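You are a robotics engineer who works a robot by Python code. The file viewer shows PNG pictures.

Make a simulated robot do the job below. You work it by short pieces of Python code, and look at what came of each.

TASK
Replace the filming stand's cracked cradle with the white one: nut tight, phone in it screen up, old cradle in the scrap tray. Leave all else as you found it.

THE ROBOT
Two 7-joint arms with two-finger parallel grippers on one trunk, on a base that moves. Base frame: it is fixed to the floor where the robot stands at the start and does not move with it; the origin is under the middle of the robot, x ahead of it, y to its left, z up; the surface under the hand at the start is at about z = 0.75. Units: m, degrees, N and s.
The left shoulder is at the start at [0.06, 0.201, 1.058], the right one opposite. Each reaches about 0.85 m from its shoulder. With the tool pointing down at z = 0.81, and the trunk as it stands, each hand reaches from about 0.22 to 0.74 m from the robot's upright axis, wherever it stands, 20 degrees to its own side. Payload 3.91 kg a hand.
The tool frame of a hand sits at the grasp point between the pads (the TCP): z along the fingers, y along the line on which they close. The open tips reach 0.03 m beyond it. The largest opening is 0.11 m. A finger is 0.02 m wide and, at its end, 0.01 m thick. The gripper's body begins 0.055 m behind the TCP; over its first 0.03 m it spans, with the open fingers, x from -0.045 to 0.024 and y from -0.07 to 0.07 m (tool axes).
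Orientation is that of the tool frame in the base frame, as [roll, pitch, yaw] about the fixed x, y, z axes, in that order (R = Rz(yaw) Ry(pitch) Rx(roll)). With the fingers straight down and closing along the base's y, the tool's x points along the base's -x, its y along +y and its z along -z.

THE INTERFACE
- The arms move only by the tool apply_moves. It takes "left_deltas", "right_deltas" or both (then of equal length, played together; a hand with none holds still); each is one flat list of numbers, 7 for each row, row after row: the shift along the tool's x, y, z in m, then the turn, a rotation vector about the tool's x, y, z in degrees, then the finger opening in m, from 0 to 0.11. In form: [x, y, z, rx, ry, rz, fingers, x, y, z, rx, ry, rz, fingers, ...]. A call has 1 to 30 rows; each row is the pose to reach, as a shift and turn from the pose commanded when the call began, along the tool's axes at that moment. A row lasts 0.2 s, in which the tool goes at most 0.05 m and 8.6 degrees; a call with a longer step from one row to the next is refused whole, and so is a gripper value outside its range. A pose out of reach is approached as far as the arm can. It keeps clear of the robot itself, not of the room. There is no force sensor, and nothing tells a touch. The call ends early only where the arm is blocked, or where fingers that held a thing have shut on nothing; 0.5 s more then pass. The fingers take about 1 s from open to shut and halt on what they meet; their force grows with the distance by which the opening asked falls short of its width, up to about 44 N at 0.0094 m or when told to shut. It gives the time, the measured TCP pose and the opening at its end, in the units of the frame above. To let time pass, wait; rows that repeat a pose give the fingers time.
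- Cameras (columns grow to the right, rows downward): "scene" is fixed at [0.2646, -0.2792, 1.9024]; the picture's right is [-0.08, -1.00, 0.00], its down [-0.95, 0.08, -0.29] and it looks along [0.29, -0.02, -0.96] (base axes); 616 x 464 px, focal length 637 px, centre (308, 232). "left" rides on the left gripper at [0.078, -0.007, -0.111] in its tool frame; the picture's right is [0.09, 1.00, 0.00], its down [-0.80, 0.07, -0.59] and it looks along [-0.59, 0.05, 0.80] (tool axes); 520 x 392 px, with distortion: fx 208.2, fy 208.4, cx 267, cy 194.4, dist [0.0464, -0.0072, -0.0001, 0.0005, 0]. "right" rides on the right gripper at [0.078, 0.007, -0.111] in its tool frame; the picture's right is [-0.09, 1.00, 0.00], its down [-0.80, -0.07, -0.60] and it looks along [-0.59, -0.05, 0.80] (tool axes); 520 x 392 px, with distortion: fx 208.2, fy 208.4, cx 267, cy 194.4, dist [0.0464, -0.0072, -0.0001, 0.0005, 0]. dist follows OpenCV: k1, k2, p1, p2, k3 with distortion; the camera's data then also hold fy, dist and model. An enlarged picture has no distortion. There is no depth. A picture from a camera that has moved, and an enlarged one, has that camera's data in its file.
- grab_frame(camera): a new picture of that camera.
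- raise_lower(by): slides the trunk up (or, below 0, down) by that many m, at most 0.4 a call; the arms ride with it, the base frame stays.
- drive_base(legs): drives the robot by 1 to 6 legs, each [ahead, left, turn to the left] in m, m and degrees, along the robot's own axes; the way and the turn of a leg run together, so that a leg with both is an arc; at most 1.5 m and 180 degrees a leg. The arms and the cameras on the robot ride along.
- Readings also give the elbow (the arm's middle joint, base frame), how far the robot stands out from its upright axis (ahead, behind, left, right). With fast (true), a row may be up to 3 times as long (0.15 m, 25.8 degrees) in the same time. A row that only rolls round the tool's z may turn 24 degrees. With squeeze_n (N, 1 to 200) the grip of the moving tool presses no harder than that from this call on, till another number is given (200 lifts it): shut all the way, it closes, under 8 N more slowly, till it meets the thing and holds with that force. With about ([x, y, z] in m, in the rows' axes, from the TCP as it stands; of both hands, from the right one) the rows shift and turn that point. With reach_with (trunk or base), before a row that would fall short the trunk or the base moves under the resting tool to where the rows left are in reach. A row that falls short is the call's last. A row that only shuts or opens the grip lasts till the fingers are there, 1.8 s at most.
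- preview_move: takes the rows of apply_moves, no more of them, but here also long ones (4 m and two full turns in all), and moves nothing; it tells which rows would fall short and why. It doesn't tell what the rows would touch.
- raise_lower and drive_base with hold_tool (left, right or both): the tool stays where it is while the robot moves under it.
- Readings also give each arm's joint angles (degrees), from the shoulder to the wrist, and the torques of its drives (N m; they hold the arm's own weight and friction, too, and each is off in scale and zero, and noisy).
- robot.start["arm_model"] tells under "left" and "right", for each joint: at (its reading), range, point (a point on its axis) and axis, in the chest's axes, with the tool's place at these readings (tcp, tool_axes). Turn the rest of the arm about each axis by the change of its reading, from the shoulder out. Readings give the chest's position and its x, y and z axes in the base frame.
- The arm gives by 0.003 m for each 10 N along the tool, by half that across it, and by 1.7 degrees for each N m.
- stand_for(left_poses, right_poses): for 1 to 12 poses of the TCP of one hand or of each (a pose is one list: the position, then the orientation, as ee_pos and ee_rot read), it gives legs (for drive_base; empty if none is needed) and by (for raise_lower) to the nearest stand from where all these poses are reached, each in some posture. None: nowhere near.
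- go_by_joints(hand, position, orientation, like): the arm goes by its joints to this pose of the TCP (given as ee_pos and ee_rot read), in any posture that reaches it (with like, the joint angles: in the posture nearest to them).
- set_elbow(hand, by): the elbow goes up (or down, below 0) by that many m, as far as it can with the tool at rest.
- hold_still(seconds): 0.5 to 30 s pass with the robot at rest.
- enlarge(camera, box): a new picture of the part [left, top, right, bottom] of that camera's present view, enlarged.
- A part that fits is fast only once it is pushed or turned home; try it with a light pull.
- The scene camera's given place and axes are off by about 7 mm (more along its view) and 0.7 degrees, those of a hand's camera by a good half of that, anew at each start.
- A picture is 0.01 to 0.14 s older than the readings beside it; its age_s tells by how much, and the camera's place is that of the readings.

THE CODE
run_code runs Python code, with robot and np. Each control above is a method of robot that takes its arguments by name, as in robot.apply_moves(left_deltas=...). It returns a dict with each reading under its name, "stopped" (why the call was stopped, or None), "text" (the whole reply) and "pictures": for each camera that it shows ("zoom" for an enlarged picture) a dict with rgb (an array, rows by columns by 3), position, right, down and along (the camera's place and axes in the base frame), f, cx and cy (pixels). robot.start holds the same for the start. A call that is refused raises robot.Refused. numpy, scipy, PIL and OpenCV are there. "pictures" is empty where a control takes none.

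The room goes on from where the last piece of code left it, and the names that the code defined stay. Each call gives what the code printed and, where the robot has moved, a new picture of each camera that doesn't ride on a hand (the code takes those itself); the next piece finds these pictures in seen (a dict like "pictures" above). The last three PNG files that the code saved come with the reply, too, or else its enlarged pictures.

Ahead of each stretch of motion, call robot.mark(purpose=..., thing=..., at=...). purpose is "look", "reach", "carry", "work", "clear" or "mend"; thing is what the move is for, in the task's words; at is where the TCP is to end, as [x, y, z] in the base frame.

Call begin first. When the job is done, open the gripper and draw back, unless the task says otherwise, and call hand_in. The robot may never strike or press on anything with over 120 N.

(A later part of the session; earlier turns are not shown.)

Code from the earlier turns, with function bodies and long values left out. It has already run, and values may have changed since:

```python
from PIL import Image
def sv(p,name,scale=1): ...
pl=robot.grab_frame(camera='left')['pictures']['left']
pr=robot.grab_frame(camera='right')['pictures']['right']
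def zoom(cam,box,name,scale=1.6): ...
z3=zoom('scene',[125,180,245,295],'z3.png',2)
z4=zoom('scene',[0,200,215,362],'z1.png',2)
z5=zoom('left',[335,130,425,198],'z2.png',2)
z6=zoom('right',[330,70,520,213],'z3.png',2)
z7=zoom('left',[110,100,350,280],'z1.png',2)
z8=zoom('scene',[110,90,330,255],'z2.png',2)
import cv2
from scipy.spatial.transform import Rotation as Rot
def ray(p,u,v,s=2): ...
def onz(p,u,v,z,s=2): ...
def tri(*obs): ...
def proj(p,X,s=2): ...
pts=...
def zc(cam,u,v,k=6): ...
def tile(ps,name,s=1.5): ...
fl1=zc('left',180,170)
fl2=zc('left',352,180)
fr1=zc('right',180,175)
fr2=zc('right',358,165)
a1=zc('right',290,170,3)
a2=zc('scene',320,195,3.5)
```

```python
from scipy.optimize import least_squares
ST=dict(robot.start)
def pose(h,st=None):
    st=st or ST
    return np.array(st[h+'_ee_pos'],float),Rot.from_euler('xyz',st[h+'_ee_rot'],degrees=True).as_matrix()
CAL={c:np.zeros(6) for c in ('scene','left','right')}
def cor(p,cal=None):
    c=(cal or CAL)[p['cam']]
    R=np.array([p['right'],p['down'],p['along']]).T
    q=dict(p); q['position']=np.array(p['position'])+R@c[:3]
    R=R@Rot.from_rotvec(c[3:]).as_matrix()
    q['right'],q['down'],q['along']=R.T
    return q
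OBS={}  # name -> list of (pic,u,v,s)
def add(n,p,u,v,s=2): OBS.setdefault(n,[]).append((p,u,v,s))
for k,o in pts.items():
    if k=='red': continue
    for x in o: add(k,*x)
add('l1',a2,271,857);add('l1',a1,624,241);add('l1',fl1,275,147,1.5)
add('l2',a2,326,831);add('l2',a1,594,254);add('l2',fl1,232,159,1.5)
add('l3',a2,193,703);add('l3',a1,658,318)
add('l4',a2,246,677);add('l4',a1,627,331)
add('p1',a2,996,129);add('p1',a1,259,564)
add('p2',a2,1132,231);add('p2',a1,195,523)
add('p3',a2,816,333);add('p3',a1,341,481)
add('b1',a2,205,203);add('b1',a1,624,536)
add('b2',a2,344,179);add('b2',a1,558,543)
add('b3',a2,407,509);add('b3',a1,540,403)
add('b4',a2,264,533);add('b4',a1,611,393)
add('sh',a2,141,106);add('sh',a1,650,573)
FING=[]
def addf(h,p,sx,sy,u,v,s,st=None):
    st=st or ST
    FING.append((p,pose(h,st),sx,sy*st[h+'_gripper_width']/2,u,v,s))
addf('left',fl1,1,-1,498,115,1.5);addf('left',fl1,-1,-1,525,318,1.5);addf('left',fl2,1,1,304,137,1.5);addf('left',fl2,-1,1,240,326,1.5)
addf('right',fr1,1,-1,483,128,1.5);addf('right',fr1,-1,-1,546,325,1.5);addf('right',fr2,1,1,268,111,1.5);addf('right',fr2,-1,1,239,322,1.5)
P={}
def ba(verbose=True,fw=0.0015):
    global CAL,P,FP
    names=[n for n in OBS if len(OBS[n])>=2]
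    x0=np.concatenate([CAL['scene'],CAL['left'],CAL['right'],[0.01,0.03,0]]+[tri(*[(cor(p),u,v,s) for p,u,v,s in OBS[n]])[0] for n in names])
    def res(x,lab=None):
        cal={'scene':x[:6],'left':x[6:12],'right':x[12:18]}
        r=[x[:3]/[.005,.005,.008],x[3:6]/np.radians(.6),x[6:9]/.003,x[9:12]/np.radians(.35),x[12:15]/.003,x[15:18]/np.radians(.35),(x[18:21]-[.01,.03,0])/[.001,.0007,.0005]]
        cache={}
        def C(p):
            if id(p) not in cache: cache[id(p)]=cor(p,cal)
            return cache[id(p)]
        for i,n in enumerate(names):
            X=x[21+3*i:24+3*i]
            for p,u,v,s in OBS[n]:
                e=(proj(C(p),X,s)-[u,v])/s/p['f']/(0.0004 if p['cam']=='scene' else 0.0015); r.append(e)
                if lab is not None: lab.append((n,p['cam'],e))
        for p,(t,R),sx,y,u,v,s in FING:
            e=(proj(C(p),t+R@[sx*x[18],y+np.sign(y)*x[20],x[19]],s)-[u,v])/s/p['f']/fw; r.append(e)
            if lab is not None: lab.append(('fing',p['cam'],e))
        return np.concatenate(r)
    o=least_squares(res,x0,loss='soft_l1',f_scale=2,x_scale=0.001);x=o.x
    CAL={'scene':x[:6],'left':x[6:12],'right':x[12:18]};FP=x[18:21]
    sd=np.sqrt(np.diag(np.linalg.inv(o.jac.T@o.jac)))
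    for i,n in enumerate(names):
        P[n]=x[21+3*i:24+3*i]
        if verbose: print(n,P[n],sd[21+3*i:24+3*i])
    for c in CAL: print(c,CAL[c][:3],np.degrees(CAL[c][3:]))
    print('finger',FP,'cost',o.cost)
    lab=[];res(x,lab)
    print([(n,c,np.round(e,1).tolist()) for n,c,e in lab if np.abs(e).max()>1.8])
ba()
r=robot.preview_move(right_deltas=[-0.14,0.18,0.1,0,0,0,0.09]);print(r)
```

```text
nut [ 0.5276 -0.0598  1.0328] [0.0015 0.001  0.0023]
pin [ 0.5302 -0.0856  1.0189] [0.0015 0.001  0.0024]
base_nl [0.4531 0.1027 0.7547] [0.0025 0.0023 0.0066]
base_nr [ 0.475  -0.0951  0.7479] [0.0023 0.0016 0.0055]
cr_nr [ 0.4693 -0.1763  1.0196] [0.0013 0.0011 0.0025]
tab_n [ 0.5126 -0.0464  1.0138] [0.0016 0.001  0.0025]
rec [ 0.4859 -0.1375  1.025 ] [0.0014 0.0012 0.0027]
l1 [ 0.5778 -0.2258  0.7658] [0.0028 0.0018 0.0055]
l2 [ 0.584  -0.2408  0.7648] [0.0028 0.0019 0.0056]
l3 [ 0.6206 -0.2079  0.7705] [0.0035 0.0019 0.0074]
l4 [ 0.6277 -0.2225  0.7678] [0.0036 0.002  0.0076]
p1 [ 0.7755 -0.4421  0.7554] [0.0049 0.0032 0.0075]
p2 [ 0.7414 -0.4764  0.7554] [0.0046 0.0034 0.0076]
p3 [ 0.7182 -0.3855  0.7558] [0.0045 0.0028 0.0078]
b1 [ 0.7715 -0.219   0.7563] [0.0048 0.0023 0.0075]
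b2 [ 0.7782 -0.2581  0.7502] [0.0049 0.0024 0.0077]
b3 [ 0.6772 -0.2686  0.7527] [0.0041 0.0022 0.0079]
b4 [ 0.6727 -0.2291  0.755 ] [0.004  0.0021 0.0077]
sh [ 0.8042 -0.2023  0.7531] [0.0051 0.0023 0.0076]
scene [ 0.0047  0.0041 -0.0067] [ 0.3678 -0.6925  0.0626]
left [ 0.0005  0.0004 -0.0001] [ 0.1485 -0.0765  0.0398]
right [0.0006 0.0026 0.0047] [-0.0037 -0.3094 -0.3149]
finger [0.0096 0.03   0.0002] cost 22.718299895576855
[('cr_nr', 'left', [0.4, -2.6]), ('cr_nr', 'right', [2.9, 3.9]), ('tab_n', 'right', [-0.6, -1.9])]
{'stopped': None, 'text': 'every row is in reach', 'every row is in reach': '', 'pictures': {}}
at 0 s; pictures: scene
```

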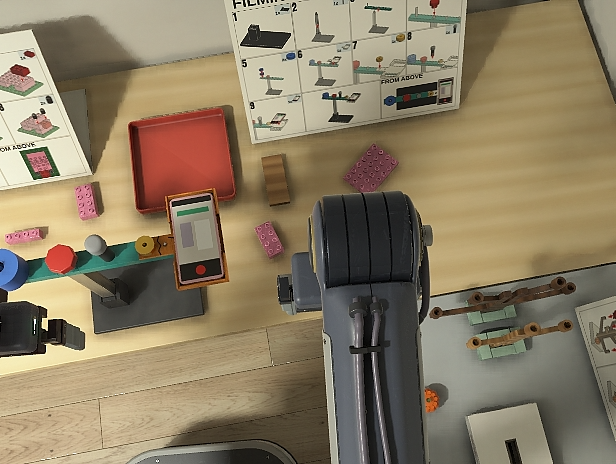

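```python
OBS.pop('cr_nr'); ba(False)
def Z(p,u,v,z,s=2): return onz(cor(p),u,v,z,s)
def T(*o): return tri(*[(cor(x[0]),)+tuple(x[1:]) for x in o])
print({k:P[k] for k in ('nut','pin','tab_n','rec')})
print('screen',[Z(z3,u,v,1.024) for u,v in [(506,175),(821,120),(914,761),(587,819)]])
print('phone sides',Z(z3,531,500,1.022),Z(z3,885,440,1.022))
print('cradle corners',[Z(z3,u,v,1.028) for u,v in [(456,133),(856,65),(966,806),(549,877)]])
print('tab',[Z(z3,u,v,1.014) for u,v in [(245,638),(518,592),(501,436),(345,462)]])
print('nut rim',[np.linalg.norm(Z(z3,u,v,P['nut'][2])-P['nut']) for u,v in [(212,535),(371,510),(287,447),(298,598)]])
print('mic top',T((z4,535,247),(z6,818,590)), 'mic base',Z(z4,618,312,1.008))
print('red',T((z4,338,337),(z7,693,455),(z6,932,502)))
print('tray',[Z(z8,u,v,0.775) for u,v in [(100,180),(632,98),(700,595),(148,682)]])
print('white',[Z(z5,u,v,0.754) for u,v in [(426,518),(400,600),(378,487),(493,486),(330,485),(552,484),(402,226),(640,224)]])
print('table edge',Z(pl,200,196,0.748),Z(pl,600,195,0.748),Z(pl,1000,183,0.748),'side table',Z(pl,180,192,0.748),Z(pl,90,0,0.748))
print('legs',Z(pl,350,120,0),Z(pl,795,145,0))
print('base front',Z(pl,560,45,0.25),Z(pl,560,45,0.15),Z(pr,620,25,0.25))
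AM=robot.start['arm_model']
def fk(h,q,st=None,cp=None):
    st=st or ST; m=AM[h]; pts_=np.array(m['point']+[m['tcp']]);ax=np.array(m['axis']);Rt=np.array(m['tool_axes']).T
    for i in range(7):
        R=Rot.from_rotvec(ax[i]/np.linalg.norm(ax[i])*np.radians(q[i]-m['at'][i])).as_matrix()
        pts_[i+1:]=(pts_[i+1:]-pts_[i])@R.T+pts_[i];ax[i+1:]=ax[i+1:]@R.T;Rt=R@Rt
    C=np.array(st['chest axes']).T;c=np.array(st['chest position'] if cp is None else cp)
    return pts_@C.T+c,C@Rt
print(fk('left',ST['left_joint angles']))
print(robot.stand_for(left_poses=[[0.75,-0.02,0.79,180,0,-85],[0.55,0.36,0.78,180,0,185],[0.53,-0.08,1.04,180,0,-85],[0.53,-0.08,1.16,180,0,-85]],right_poses=[[0.724,-0.243,0.79,180,0,185],[0.53,-0.06,1.05,180,0,185]]))
```

```text
scene [ 0.0009  0.0024 -0.0016] [ 0.2266 -0.5968  0.0067]
left [ 0.001   0.0004 -0.0002] [ 0.1515 -0.216  -0.1032]
right [-0.0001  0.0026  0.0047] [ 0.0227 -0.0861 -0.3049]
finger [0.0096 0.0299 0.0002] cost 8.554312633983525
[]
{'nut': array([ 0.5264, -0.0596,  1.0347]), 'pin': array([ 0.529 , -0.0852,  1.0209]), 'tab_n': array([ 0.5114, -0.0463,  1.0159]), 'rec': array([ 0.4858, -0.1361,  1.0246])}
screen [array([ 0.5921, -0.0962,  1.024 ]), array([ 0.598 , -0.1538,  1.024 ]), array([ 0.4769, -0.1659,  1.024 ]), array([ 0.4712, -0.1084,  1.024 ])]
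phone sides [ 0.5308 -0.0992  1.022 ] [ 0.5368 -0.1628  1.022 ]
cradle corners [array([ 0.5995, -0.0882,  1.028 ]), array([ 0.6066, -0.1611,  1.028 ]), array([ 0.4672, -0.1751,  1.028 ]), array([ 0.4605, -0.1023,  1.028 ])]
tab [array([ 0.5117, -0.046 ,  1.014 ]), array([ 0.5162, -0.095 ,  1.014 ]), array([ 0.5458, -0.0924,  1.014 ]), array([ 0.5432, -0.0642,  1.014 ])]
nut rim [np.float64(0.013926098153507621), np.float64(0.014142917280945178), np.float64(0.013888409446349328), np.float64(0.01401892481992482)]
mic top (array([0.5225, 0.    , 1.074 ]), array([0.0001, 0.0001])) mic base [0.5241 0.0009 1.008 ]
red (array([0.5154, 0.058 , 1.0401]), array([0.002 , 0.0008, 0.0014]))
tray [array([0.8592, 0.0381, 0.775 ]), array([ 0.8753, -0.149 ,  0.775 ]), array([ 0.6873, -0.1643,  0.775 ]), array([0.6717, 0.0215, 0.775 ])]
white [array([0.6024, 0.3782, 0.754 ]), array([0.6283, 0.381 , 0.754 ]), array([0.5943, 0.362 , 0.754 ]), array([0.5912, 0.3921, 0.754 ]), array([0.5948, 0.3491, 0.754 ]), array([0.5893, 0.4074, 0.754 ]), array([0.5218, 0.3407, 0.754 ]), array([0.516 , 0.3988, 0.754 ])]
table edge [ 0.4541 -0.3678  0.748 ] [0.4048 0.1225 0.748 ] [0.3586 0.5903 0.748 ] side table [ 0.452  -0.3897  0.748 ] [ 0.2843 -0.4018  0.748 ]
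legs [ 0.4328 -0.4435  0.    ] [0.3887 0.7362 0.    ]
base front [0.2468 0.0747 0.25  ] [0.2421 0.0786 0.15  ] [ 0.2499 -0.1477  0.25  ]
(array([[0.06  , 0.1456, 0.9063],
       [0.06  , 0.2007, 1.0575],
       [0.0843, 0.2144, 1.155 ],
       [0.1408, 0.2462, 1.3825],
       [0.2154, 0.1802, 1.3902],
       [0.3738, 0.04  , 1.4064],
       [0.3738, 0.04  , 1.3364],
       [0.3737, 0.0399, 1.2014]]), array([[-1.    ,  0.0001, -0.0005],
       [ 0.0001,  1.    , -0.0002],
       [ 0.0005, -0.0002, -1.    ]]))
{'stopped': None, 'text': 'legs: [[0.225, 0.0, 0.0]]\nby: 0.0', 'legs': [[0.225, 0.0, 0.0]], 'by': 0.0, 'pictures': {}}
at 0 s; pictures: scene
```

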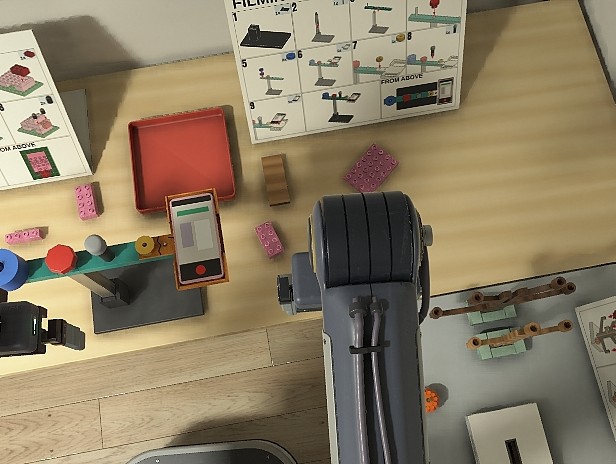

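```python
def Rd(yaw,tilt=None):
    return Rot.from_euler('xyz',[180,0,yaw],degrees=True).as_matrix()
def ik(h,p,R,st,q0,w=0.02):
    lo,hi=np.array(AM[h]['range']).T
    def f(q):
        pt,Rt=fk(h,q,st)
        return np.concatenate([(pt[-1]-p)*10,Rot.from_matrix(Rt@R.T).as_rotvec()*2,[w*(1.8-pt[3][2])*10],(q-q0)*1e-4])
    o=least_squares(f,np.clip(q0,lo+3,hi-3),bounds=(lo+2,hi-2));pt,Rt=fk(h,o.x,st)
    return o.x,pt,np.linalg.norm(pt[-1]-p)
for bx,by,bh,dz in [(0.2,0,0,0.0),(0.2,0,0,0.06),(0.22,-0.05,0,0.05),(0.2,-0.04,-8,0.05),(0.22,-0.05,0,0.0)]:
    st={'chest position':[bx,by,1.057+dz],'chest axes':Rot.from_euler('z',bh,degrees=True).as_matrix().T}
    print(bx,by,bh,dz)
    for h,n,p,y in [('right','phone',[.534,-.131,1.048],185.7),('right','block',[.724,-.243,.79],185.7),('right','nut',[.526,-.06,1.048],185.7),('right','nutup',[.526,-.06,1.13],185.7),('left','tab',[.529,-.078,1.04],-84.3),('left','tabup',[.529,-.078,1.14],-84.3),('left','tray',[.765,-.03,.785],-84.3),('left','white',[.61,.379,.78],185.7)]:
        q0=np.array(ST[h+'_joint angles']);
        if y<0:q0[6]=130
        q,pt,e=ik(h,np.array(p),Rd(y),st,q0)
        print('  ',h,n,np.round(q),pt[3],round(e,4))
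```

```text
0.2 0 0 0.0
   right phone [-85.  19. -70. 116.  -2.  63.  11.] [ 0.2674 -0.2088  1.3952] 0.0
   right block [ -8.  57. -23.  87.  -1.  37. -10.] [ 0.538  -0.2295  1.2454] 0.0002
   right nut [-77.  21. -48. 113.  -2.  63.  24.] [ 0.2855 -0.1999  1.3943] 0.0
   right nutup [-88.  18. -58. 102.  -2.  79.  25.] [ 0.2617 -0.2145  1.3951] 0.0
   left tab [-67.  35. -23.  97.  -1.  65. 142.] [0.3349 0.1272 1.3778] 0.0001
   left tabup [-70.  31. -26.  84.  -1.  83. 142.] [0.3167 0.1472 1.3856] 0.0
   left tray [-30.  77. -18.  61.  -0.  51. 121.] [0.5435 0.0727 1.1851] 0.0003
   left white [ 10.  45. -25. 104.  -2.  25. -19.] [0.4921 0.3241 1.2689] 0.0002
0.2 0 0 0.06
   right phone [-68.  21. -54. 122.  -3.  50.  11.] [ 0.3045 -0.2017  1.4522] 0.0
   right block [ -4.  64. -21.  84.  -2.  31. -10.] [ 0.5625 -0.2318  1.262 ] 0.0002
   right nut [-66.  25. -39. 119.  -3.  51.  25.] [ 0.317  -0.1823  1.4498] 0.0
   right nutup [-80.  19. -51. 110.  -3.  67.  25.] [ 0.2783 -0.2072  1.4547] 0.0
   left tab [-64.  40. -21. 102.  -1.  54. 142.] [0.3547 0.1064 1.4268] 0.0001
   left tabup [-69.  33. -24.  92.  -1.  72. 142.] [0.3257 0.138  1.4422] 0.0
   left tray [-28.  84. -18.  57.  -1.  47. 121.] [0.5566 0.0668 1.2018] 0.0003
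   left white [ 16.  53. -21. 101.  -4.  18. -18.] [0.5201 0.3395 1.2814] 0.0002
0.22 -0.05 0 0.05
   right phone [-72.  22. -47. 122.  -3.  52.  22.] [ 0.3157 -0.2471  1.4433] 0.0
   right block [-11.  63. -22.  90.  -2.  28.  -3.] [ 0.5752 -0.2491  1.2694] 0.0002
   right nut [-69.  27. -32. 116.  -2.  53.  34.] [ 0.3339 -0.2204  1.4394] 0.0
   right nutup [-78.  21. -39. 107.  -3.  69.  35.] [ 0.3034 -0.2493  1.4445] 0.0
   left tab [-67.  32. -26. 111.  -1.  53. 139.] [0.3481 0.0936 1.4327] 0.0
   left tabup [-75.  25. -33. 101.  -1.  72. 139.] [0.3148 0.1271 1.4423] 0.0
   left tray [-26.  77. -19.  70.  -1.  41. 117.] [0.5751 0.0426 1.2272] 0.0002
   left white [ 23.  50. -20. 100.  -3.  21. -26.] [0.5168 0.321  1.2774] 0.0002
0.2 -0.04 -8 0.05
   right phone [-63.  27. -35. 114.  -2.  54.  17.] [ 0.3023 -0.23    1.4371] 0.0
   right block [-16.  70. -20.  78.  -1.  36.  -4.] [ 0.5383 -0.2475  1.246 ] 0.0002
   right nut [-65.  32. -26. 109.  -2.  55.  28.] [ 0.3141 -0.2032  1.4318] 0.0
   right nutup [-70.  26. -30. 100.  -2.  70.  29.] [ 0.2835 -0.2257  1.4405] 0.0
   left tab [-65.  31. -31. 113.  -1.  53. 140.] [0.3515 0.0958 1.434 ] 0.0
   left tabup [-75.  24. -40. 102.  -1.  72. 140.] [0.3184 0.1305 1.4429] 0.0
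   left tray [-19.  74. -20.  72.  -1.  39. 117.] [0.5804 0.0416 1.2316] 0.0002
   left white [ 32.  47. -19. 101.  -3.  20. -27.] [0.5217 0.3228 1.2792] 0.0002
0.22 -0.05 0 0.0
   right phone [-85.  19. -59. 116.  -2.  63.  22.] [ 0.288  -0.2599  1.3951] 0.0
   right block [-14.  57. -23.  93.  -2.  33.  -4.] [ 0.5523 -0.2494  1.2557] 0.0002
   right nut [-75.  23. -37. 111.  -2.  63.  34.] [ 0.3121 -0.2386  1.3935] 0.0
   right nutup [-83.  19. -43. 100.  -2.  79.  35.] [ 0.2923 -0.2578  1.395 ] 0.0
   left tab [-72.  28. -30. 107.  -1.  62. 139.] [0.3282 0.1125 1.3892] 0.0
   left tabup [-78.  23. -35.  94.  -1.  81. 139.] [0.3062 0.135  1.3936] 0.0
   left tray [-28.  71. -19.  73.  -1.  44. 117.] [0.5602 0.0481 1.2126] 0.0002
   left white [ 18.  43. -23. 102.  -2.  26. -27.] [0.4957 0.3054 1.2661] 0.0002
at 0 s; pictures: none, as the robot has not moved
```

```python
def look(cam,X,k=6):
    p=robot.grab_frame(camera=cam)['pictures'][cam];p['cam']=cam
    u,v=proj(cor(p),X,1)
    return zc(cam,u,v,k)
def full(cam):
    p=robot.grab_frame(camera=cam)['pictures'][cam];p['cam']=cam;return p
S0=full('scene')
s_nut=look('scene',[0.528,-0.075,1.02]); l_nut0=look('left',[0.528,-0.06,1.02]); r_nut0=look('right',[0.528,-0.075,1.02]);r_cr0=look('right',[0.48,-0.13,1.02])
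def upd(r):
    for k,v in r.items():
        if k not in('pictures',): ST[k]=v
    if r.get('stopped'): print('STOPPED',r['stopped'])
    return r
robot.mark(purpose='reach',thing='phone',at=[0.595,-0.367,1.258])
r=upd(robot.drive_base(legs=[[0.21,-0.04,0]]));print(r['text'])
L1=full('left');R1=full('right');sv(L1,'l.png',2);sv(R1,'r.png',2)
```

```text
clock: 2.0
left_ee_pos: [0.5804, -0.002, 1.201]
left_ee_rot: [179.9, -0.1, 179.8]
left_gripper_width: 0.1096
left_joint angles: [-40.4, 18.3, 0.5, 80.5, -15.2, 94.5, 41.5]
left_joint torques: [-3.49, -7.07, 1.54, -8.48, 0.08, 0.02, 0.04]
left_elbow: [0.3467, 0.2099, 1.3839]
right_ee_pos: [0.5905, -0.3677, 1.258]
right_ee_rot: [179.9, -0.2, 179.9]
right_gripper_width: 0.1099
right_joint angles: [13.7, 4.7, 19.7, 69.1, -22.5, 107.3, -0.7]
right_joint torques: [-1.51, -7.43, 1.58, -5.84, 0.06, 0.01, -0.14]
right_elbow: [0.292, -0.3591, 1.3728]
trunk travel left (down, up): [-0.502, 0.088]
robot x, y, heading: [0.2048, -0.041, -0.3]
stands out: [0.432, 0.287, 0.322, 0.397]
chest position: [0.2059, -0.0389, 1.0571]
chest axes: [[1.0, -0.0023, -0.0018], [0.0023, 1.0, 0.0007], [0.0018, -0.0007, 1.0]]
at 2 s; pictures: scene, l.png, r.png
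```

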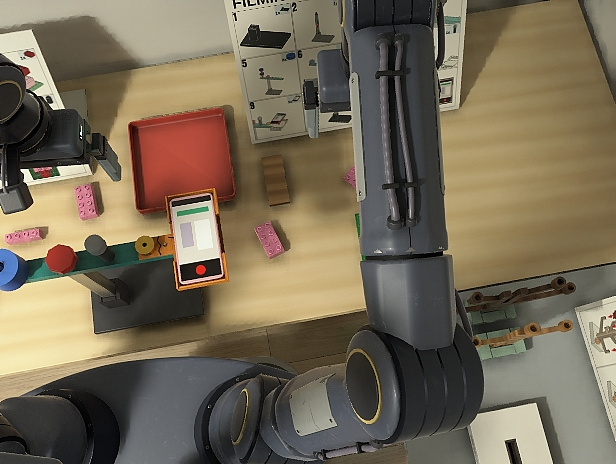

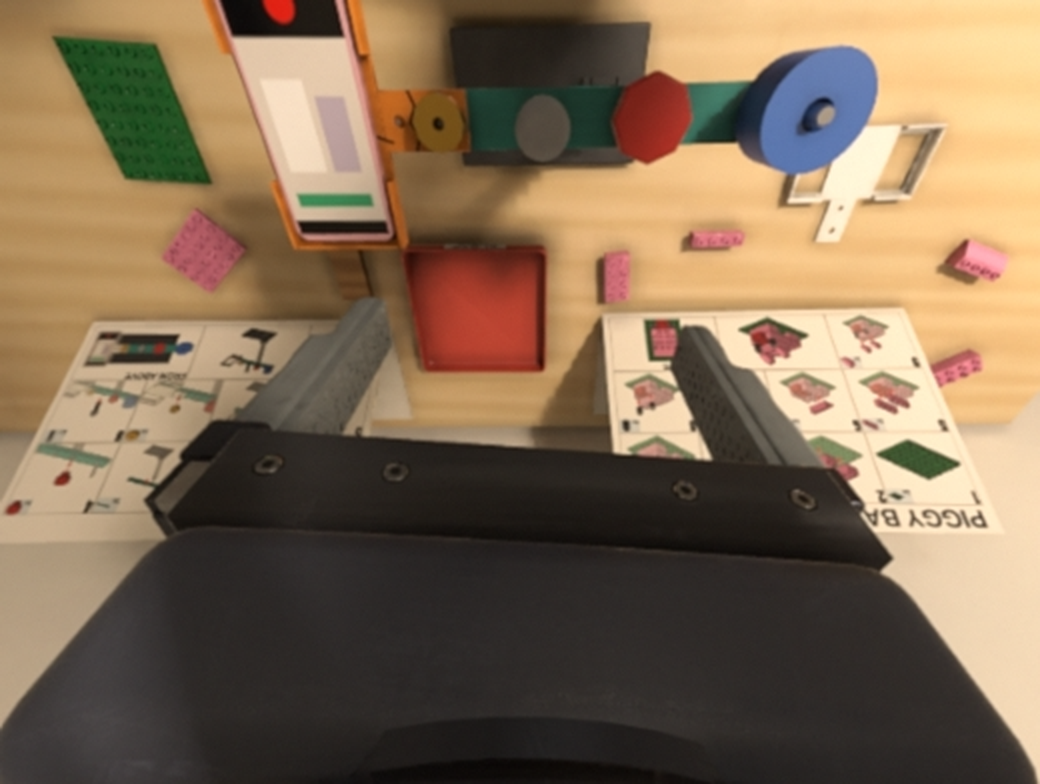

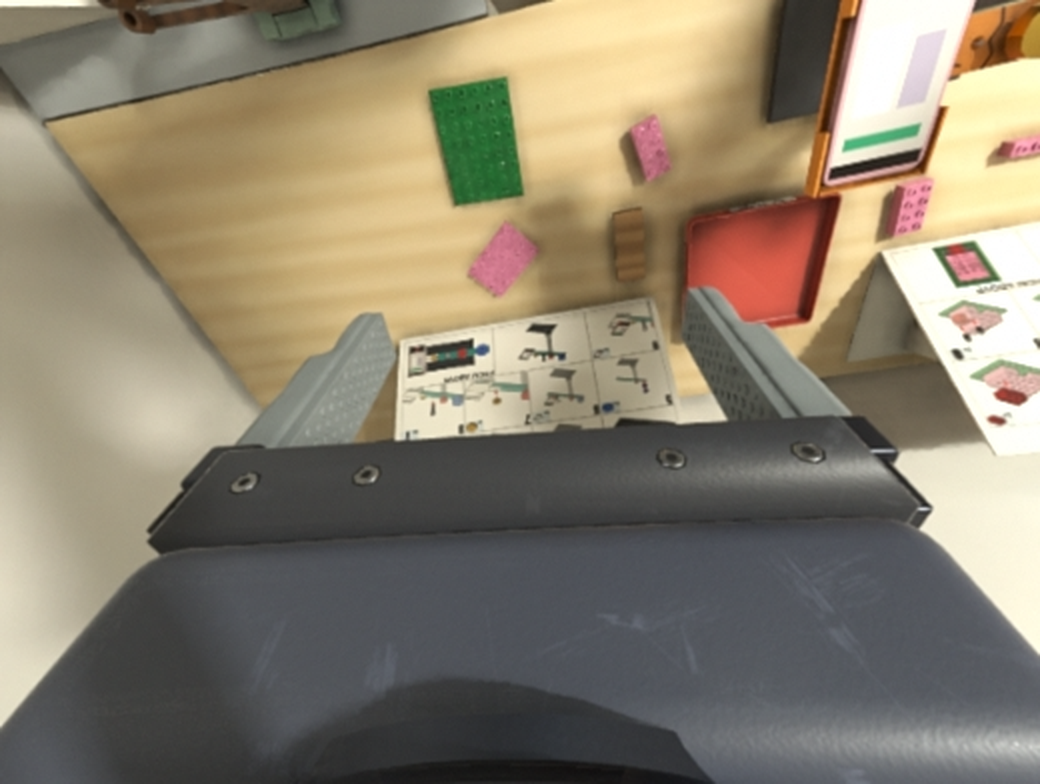

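```python
l_nut1=look('left',[0.528,-0.075,1.02]); l_cr1=look('left',[0.585,-0.125,1.02],5); r_cr1=look('right',[0.585,-0.125,1.02],5); s_cr=look('scene',[0.55,-0.125,1.02])
tile([s_nut,l_nut0,r_nut0,l_nut1],'z1.png',1.5)
tile([s_cr,l_cr1,r_cr1,r_cr0],'z2.png',1.5)
l_wh1=look('left',[0.57,0.375,0.755],5); l_tr1=look('left',[0.74,-0.07,0.76],5); r_tr1=look('right',[0.68,-0.07,0.76],6); r_bl1=look('right',[0.67,-0.24,0.76],4)
tile([l_wh1,l_tr1,r_tr1,r_bl1],'z3.png',1.5)
```

```text
at 2 s; pictures: z1.png, z2.png, z3.png
```

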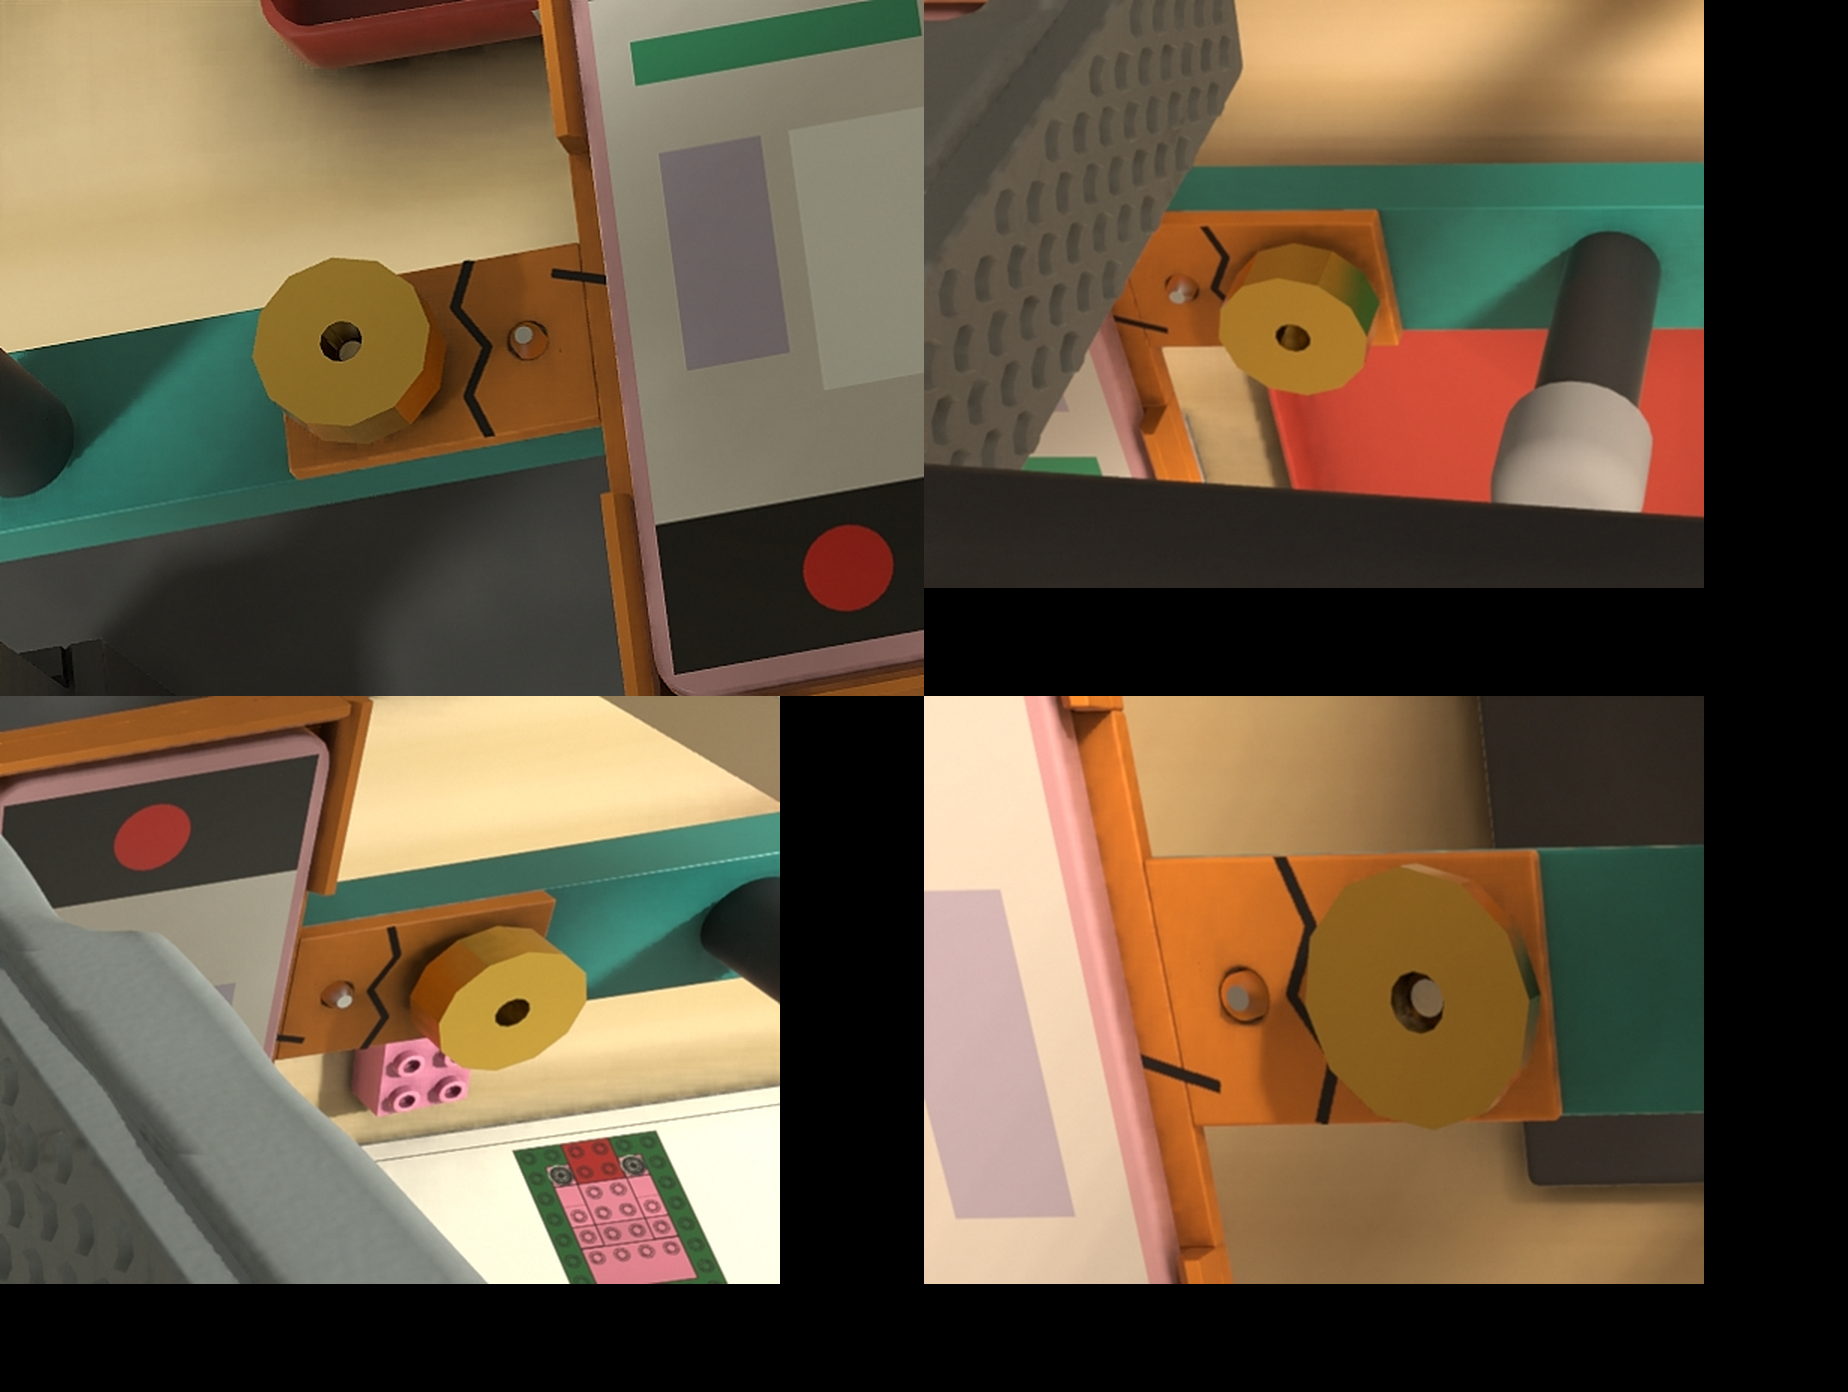

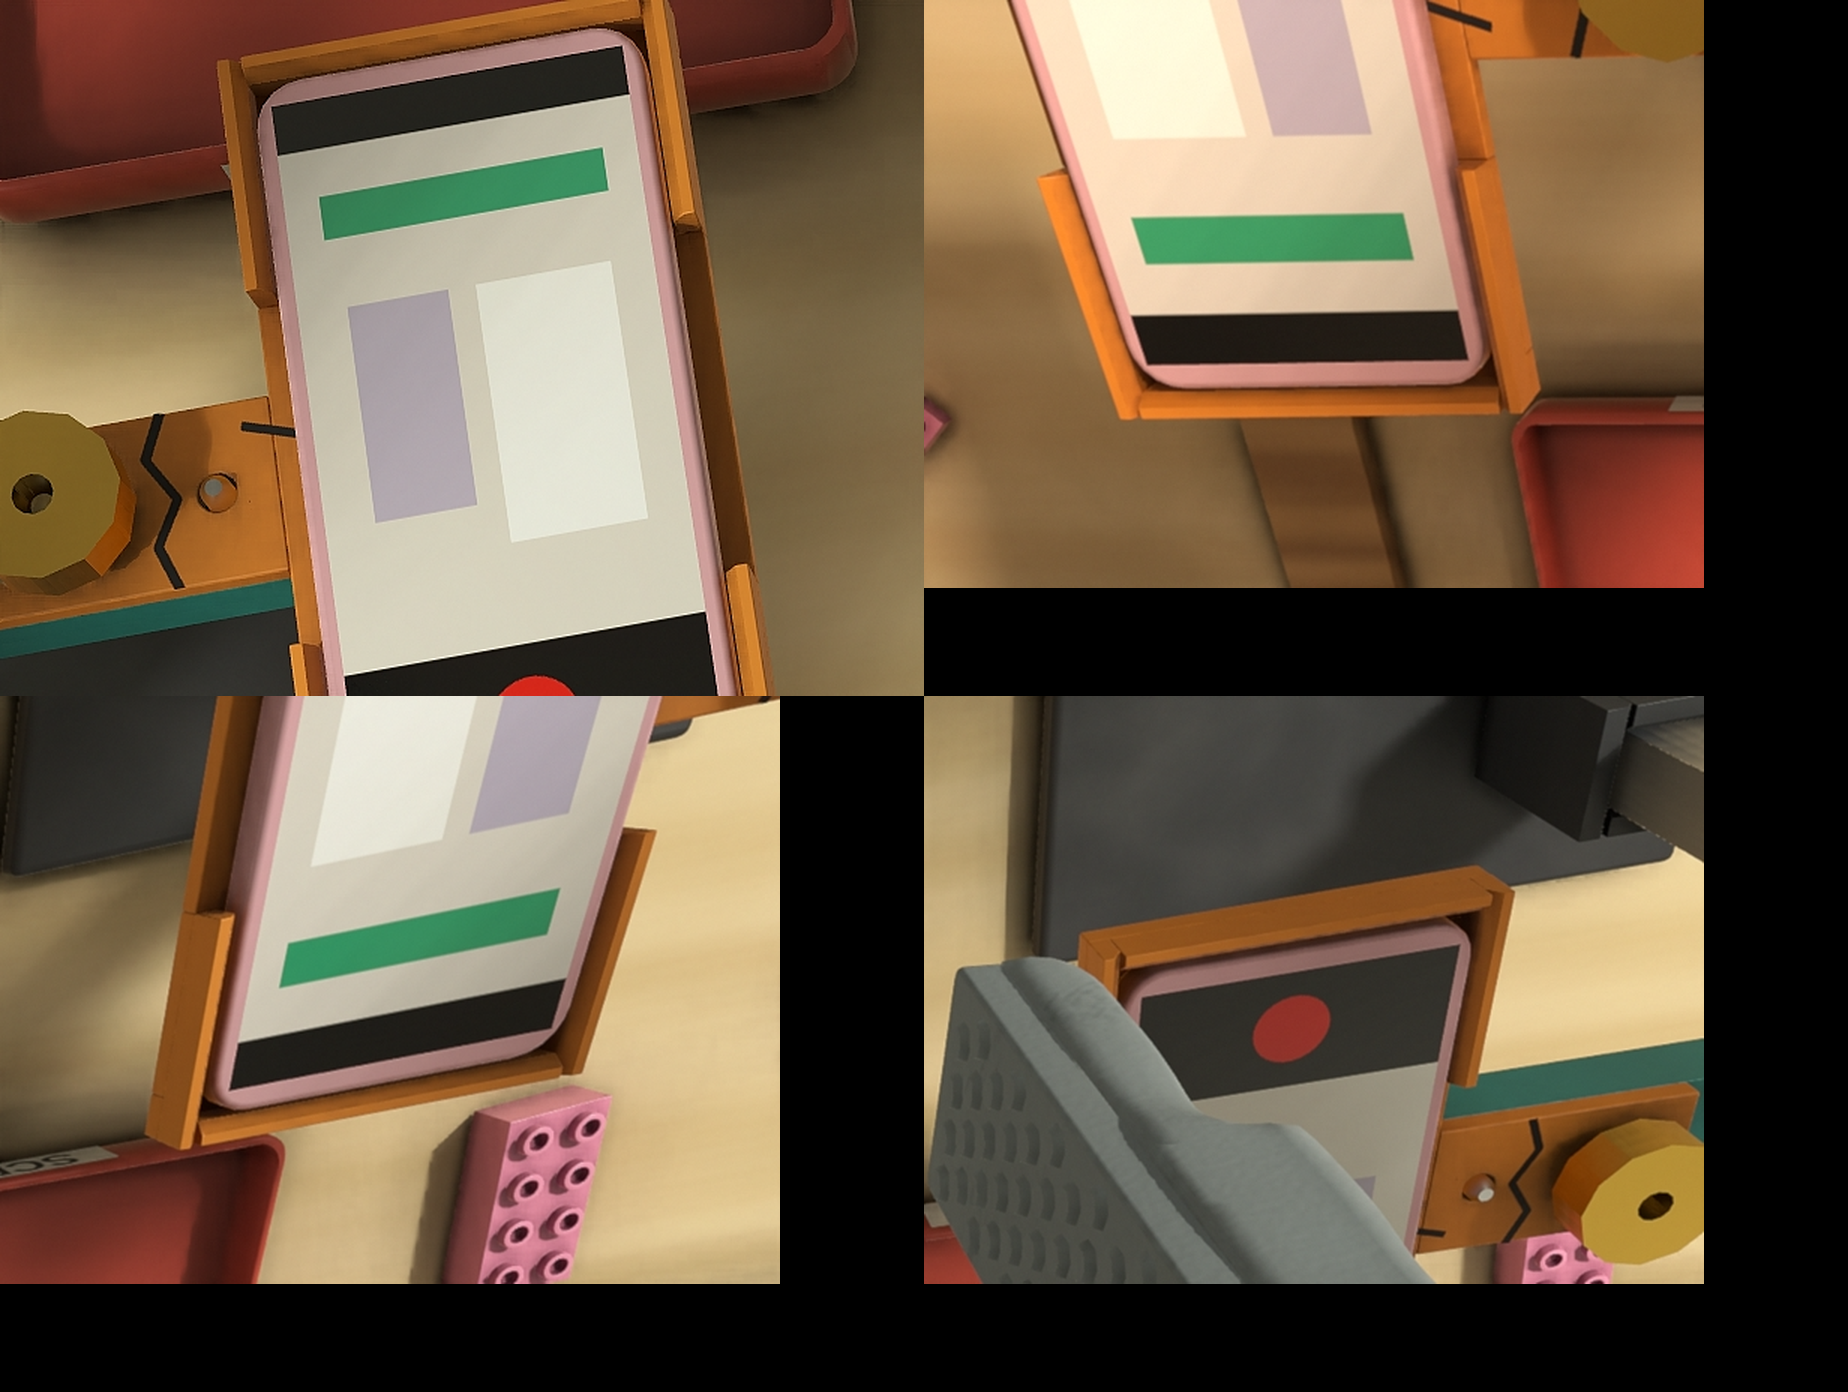

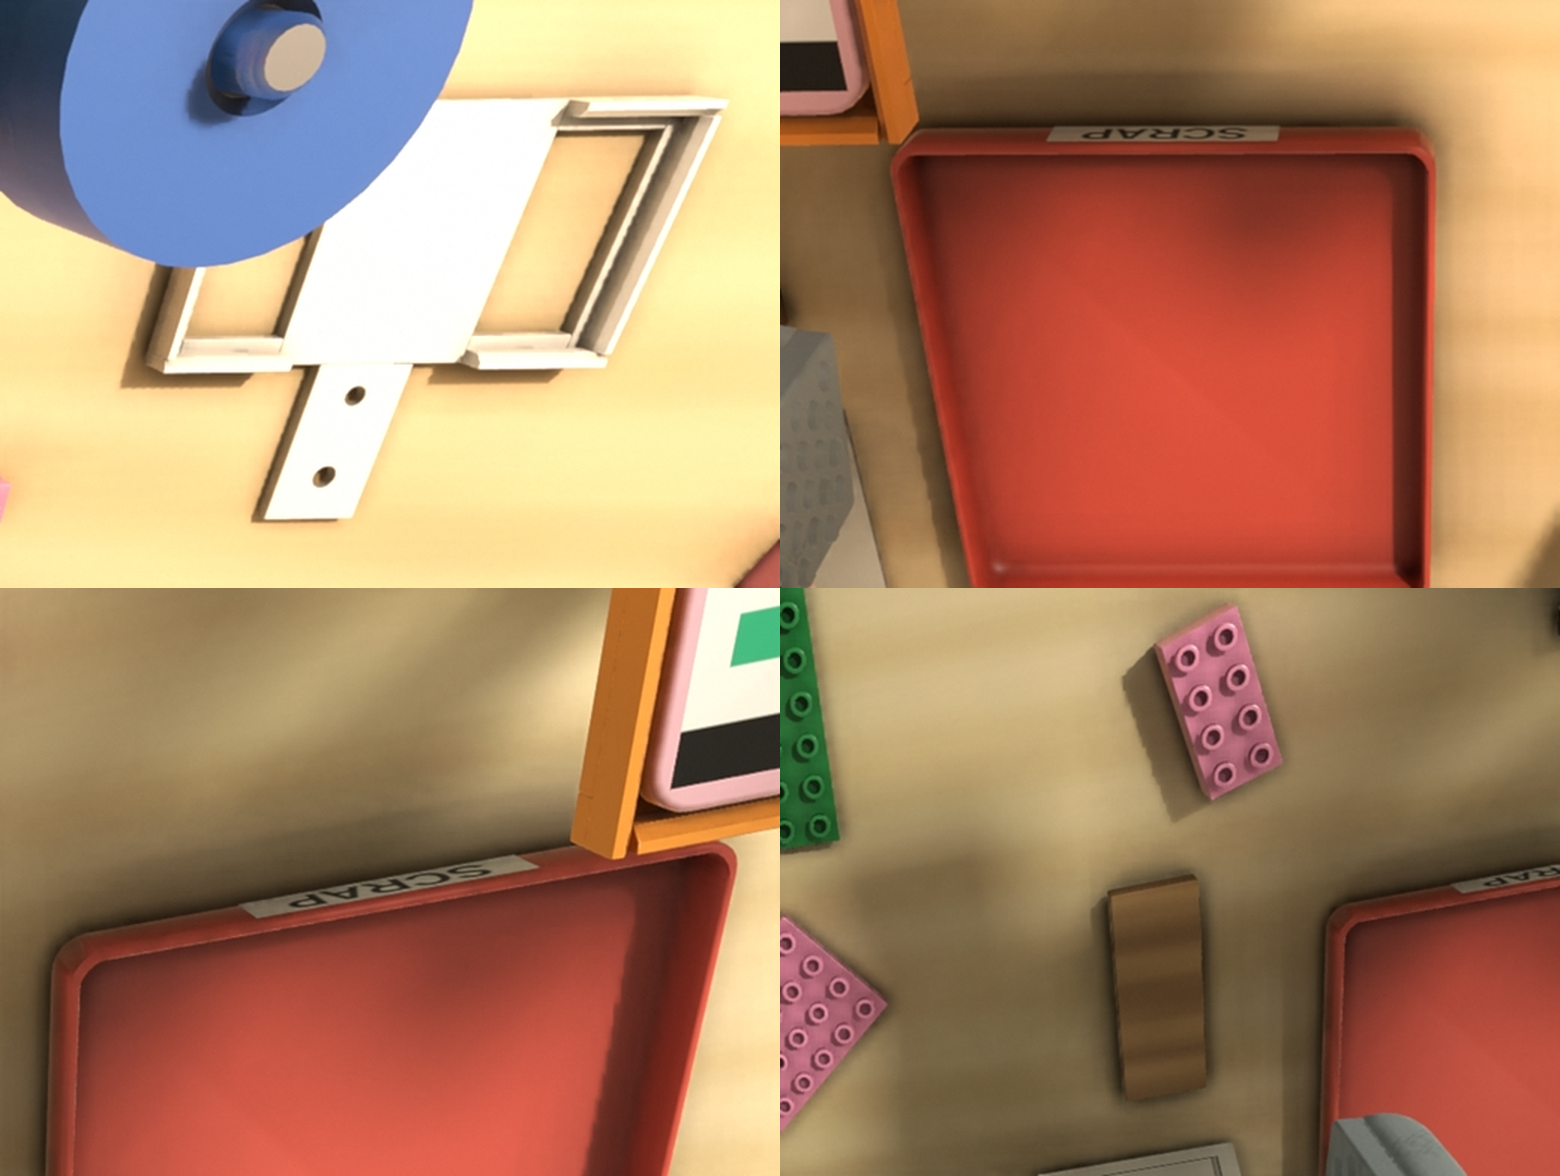

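```python
def tl(ps,U,V,s=1.5):
    w=max(int(p['rgb'].shape[1]*s) for p in ps);h=max(int(p['rgb'].shape[0]*s) for p in ps)
    i=int(U//w)+2*int(V//h); return ps[i],U%w,V%h,s
def addt(n,ps,*uv,s=1.5):
    for U,V in uv: add(n,*tl(ps,U,V,s))
A=[s_nut,l_nut0,r_nut0,l_nut1];B=[s_cr,l_cr1,r_cr1,r_cr0];C=[l_wh1,l_tr1,r_tr1,r_bl1]
for n in ('nut','pin','tab_n','rec'): OBS.pop(n)
addt('nut',A,(341,341),(1293,337),(512,1012),(1417,1002))
addt('pin',A,(524,335),(1178,296),(344,1000),(1238,998))
addt('stud',A,(350,351),(1427,998))
addt('crk1',A,(490,435),(1204,227),(393,928),(1281,858))
addt('crk2',A,(552,273),(1167,330),(303,1040),(1219,1087))
addt('tabc',A,(291,471),(1376,224),(554,899),(1537,852))
addt('rec',A,(848,568),(152,837))
addt('pu1',A,(686,370),(1001+0,890),(235,983)) 
addt('g1',B,(319,197),(1413,259),(548,934))
addt('g2',B,(603,148),(1145,264),(279,988))
addt('g3',B,(608,190),(1131,218),(288,943))
addt('g4',B,(325,240),(1403,213),(560,888))
addt('sc1',B,(271,107),(1468,360),(552,1027))
addt('sc2',B,(622,46),(1147,365),(229,1090))
addt('sc4',A,(674,675),(318,755))
add('sc3',z3,914,761);addt('sc3',B,(1142,997))
addt('l1',C,(1225,636));addt('l2',C,(1187,657));addt('l3',C,(1261,755));addt('l4',C,(1224,775))
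addt('b1',C,(1206,1087));addt('b2',C,(1126,1101));addt('b3',C,(1111,895));addt('b4',C,(1198,880));addt('p3',C,(865,1009));addt('sh',C,(1232,1142))
addt('wpin',C,(355,395));add('wpin',z5,426,518);addt('wstud',C,(324,476));add('wstud',z5,401,600)
addt('wc1',C,(411,364));add('wc1',z5,493,486)
PRE={tuple(np.round(pl['position'],4)),tuple(np.round(pr['position'],4))}
NU={}
def key(p): return (p['cam'],)+tuple(np.round(p['position'],4))
def cor(p,cal=None,nu=None):
    c=(cal or CAL)[p['cam']]+ (NU if nu is None else nu).get(key(p),0)
    R=np.array([p['right'],p['down'],p['along']]).T
    q=dict(p); q['position']=np.array(p['position'])+R@c[:3]
    R=R@Rot.from_rotvec(c[3:]).as_matrix()
    if key(p)[1:] in PRE:
        o=(NU if nu is None else nu).get('pre',np.zeros(3));Rz=Rot.from_euler('z',o[2]).as_matrix()
        q['position']=Rz@q['position']+[o[0],o[1],0];R=Rz@R
    q['right'],q['down'],q['along']=R.T
    return q
def ba(show=(),fw=0.0015):
    global CAL,P,FP,NU
    names=[n for n in OBS if len(OBS[n])>=2]
    ks=sorted({key(o[0]) for n in names for o in OBS[n] if o[0]['cam']!='scene'})
    N0=24+6*len(ks)
    x0=np.concatenate([CAL['scene'],CAL['left'],CAL['right'],[0.01,0.03,0],np.zeros(N0-21)]+[tri(*[(cor(p),u,v,s) for p,u,v,s in OBS[n]])[0] for n in names])
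    def un(x):
        nu={k:x[24+6*i:30+6*i] for i,k in enumerate(ks)};nu['pre']=x[21:24]
        return {'scene':x[:6],'left':x[6:12],'right':x[12:18]},nu
    def res(x,lab=None):
        cal,nu=un(x)
        r=[x[:3]/[.005,.005,.008],x[3:6]/np.radians(.6),x[6:9]/.003,x[9:12]/np.radians(.35),x[12:15]/.003,x[15:18]/np.radians(.35),(x[18:21]-[.01,.03,0])/[.001,.0007,.0005],x[21:24]/[.003,.003,.004],(x[24:N0].reshape(-1,6)/[.0004,.0004,.0004,.0012,.0012,.0012]).ravel()]
        cache={}
        def C(p):
            if id(p) not in cache: cache[id(p)]=cor(p,cal,nu)
            return cache[id(p)]
        for i,n in enumerate(names):
            X=x[N0+3*i:N0+3+3*i]
            for p,u,v,s in OBS[n]:
                e=(proj(C(p),X,s)-[u,v])/s/p['f']/(0.0003 if p['cam']=='scene' else 0.001); r.append(e)
                if lab is not None: lab.append((n,p['cam'],e))
        for p,(t,R),sx,y,u,v,s in FING:
            e=(proj(cor(p,cal,{'pre':np.zeros(3)}),t+R@[sx*x[18],y+np.sign(y)*x[20],x[19]],s)-[u,v])/s/p['f']/fw; r.append(e)
            if lab is not None: lab.append(('fing',p['cam'],e))
        return np.concatenate(r)
    o=least_squares(res,x0,loss='soft_l1',f_scale=2,x_scale=0.001,max_nfev=15);x=o.x
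    CAL,NU=un(x);FP=x[18:21]
    sd=np.sqrt(np.diag(np.linalg.inv(o.jac.T@o.jac)))
    for i,n in enumerate(names):
        P[n]=x[N0+3*i:N0+3+3*i]
        if show=='all' or n in show: print(n,P[n],sd[N0+3*i:N0+3+3*i])
    for c in CAL: print(c,CAL[c][:3],np.degrees(CAL[c][3:]))
    print('finger',FP,'pre',x[21:24],'cost',o.cost)
    lab=[];res(x,lab)
    print([(n,c,np.round(e,1).tolist()) for n,c,e in lab if np.abs(e).max()>2])
import time;t=time.time();ba('all');print(time.time()-t)
```

```text
base_nl [0.4519 0.1014 0.762 ] [0.0015 0.0015 0.004 ]
base_nr [ 0.4742 -0.0943  0.7535] [0.0014 0.001  0.0034]
l1 [ 0.5766 -0.2239  0.771 ] [0.0015 0.0011 0.0031]
l2 [ 0.5826 -0.2387  0.7702] [0.0015 0.0011 0.0031]
l3 [ 0.6206 -0.2058  0.7717] [0.0016 0.0012 0.0033]
l4 [ 0.6272 -0.2204  0.7702] [0.0017 0.0012 0.0034]
p1 [ 0.7744 -0.4385  0.7581] [0.0026 0.0018 0.0046]
p2 [ 0.7407 -0.4727  0.7577] [0.0025 0.0019 0.0047]
p3 [ 0.7171 -0.3823  0.759 ] [0.0022 0.0016 0.0044]
b1 [ 0.7695 -0.2166  0.7606] [0.0023 0.0013 0.0039]
b2 [ 0.7757 -0.2554  0.7554] [0.0024 0.0014 0.0041]
b3 [ 0.6747 -0.2661  0.7594] [0.0019 0.0013 0.0039]
b4 [ 0.6713 -0.2268  0.7592] [0.0019 0.0013 0.0037]
sh [ 0.8021 -0.2     0.7569] [0.0024 0.0014 0.004 ]
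nut [ 0.5275 -0.0591  1.0343] [0.0009 0.0006 0.0017]
pin [ 0.5303 -0.0848  1.0209] [0.0009 0.0006 0.0017]
stud [ 0.5276 -0.0589  1.0284] [0.0009 0.0006 0.0019]
crk1 [ 0.5148 -0.0786  1.0188] [0.0009 0.0006 0.0017]
crk2 [ 0.5411 -0.0891  1.0185] [0.0009 0.0006 0.0017]
tabc [ 0.5116 -0.0464  1.0175] [0.0009 0.0006 0.0018]
rec [ 0.4864 -0.1364  1.0259] [0.001  0.0008 0.002 ]
pu1 [ 0.5208 -0.1118  1.0261] [0.0009 0.0006 0.0017]
g1 [ 0.5764 -0.1038  1.0265] [0.001  0.0006 0.0018]
g2 [ 0.5813 -0.1502  1.026 ] [0.001  0.0007 0.0017]
g3 [ 0.574  -0.1508  1.0259] [0.001  0.0007 0.0017]
g4 [ 0.5691 -0.1046  1.0263] [0.001  0.0006 0.0018]
sc1 [ 0.5926 -0.0963  1.0265] [0.001  0.0007 0.0018]
sc2 [ 0.5988 -0.1539  1.0259] [0.001  0.0007 0.0017]
sc4 [ 0.4716 -0.1088  1.026 ] [0.001  0.0008 0.002 ]
sc3 [ 0.4777 -0.1662  1.0253] [0.001  0.0008 0.0021]
wpin [0.6005 0.3767 0.7587] [0.0024 0.0031 0.0049]
wstud [0.6264 0.3799 0.7582] [0.0025 0.0032 0.005 ]
wc1 [0.5901 0.3912 0.7573] [0.0023 0.0033 0.005 ]
scene [ 0.0042  0.0016 -0.0035] [ 0.2576 -0.7885 -0.0387]
left [ 0.0007  0.0003 -0.0001] [ 0.1145 -0.1155 -0.0831]
right [-0.0004  0.0027  0.0046] [ 0.0325  0.0157 -0.2434]
finger [0.0096 0.0299 0.0002] pre [ 0.0007 -0.0003  0.0004] cost 15.558614572439748
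[]
1.6445856094360352
at 2 s; pictures: none, as the robot has not moved
```

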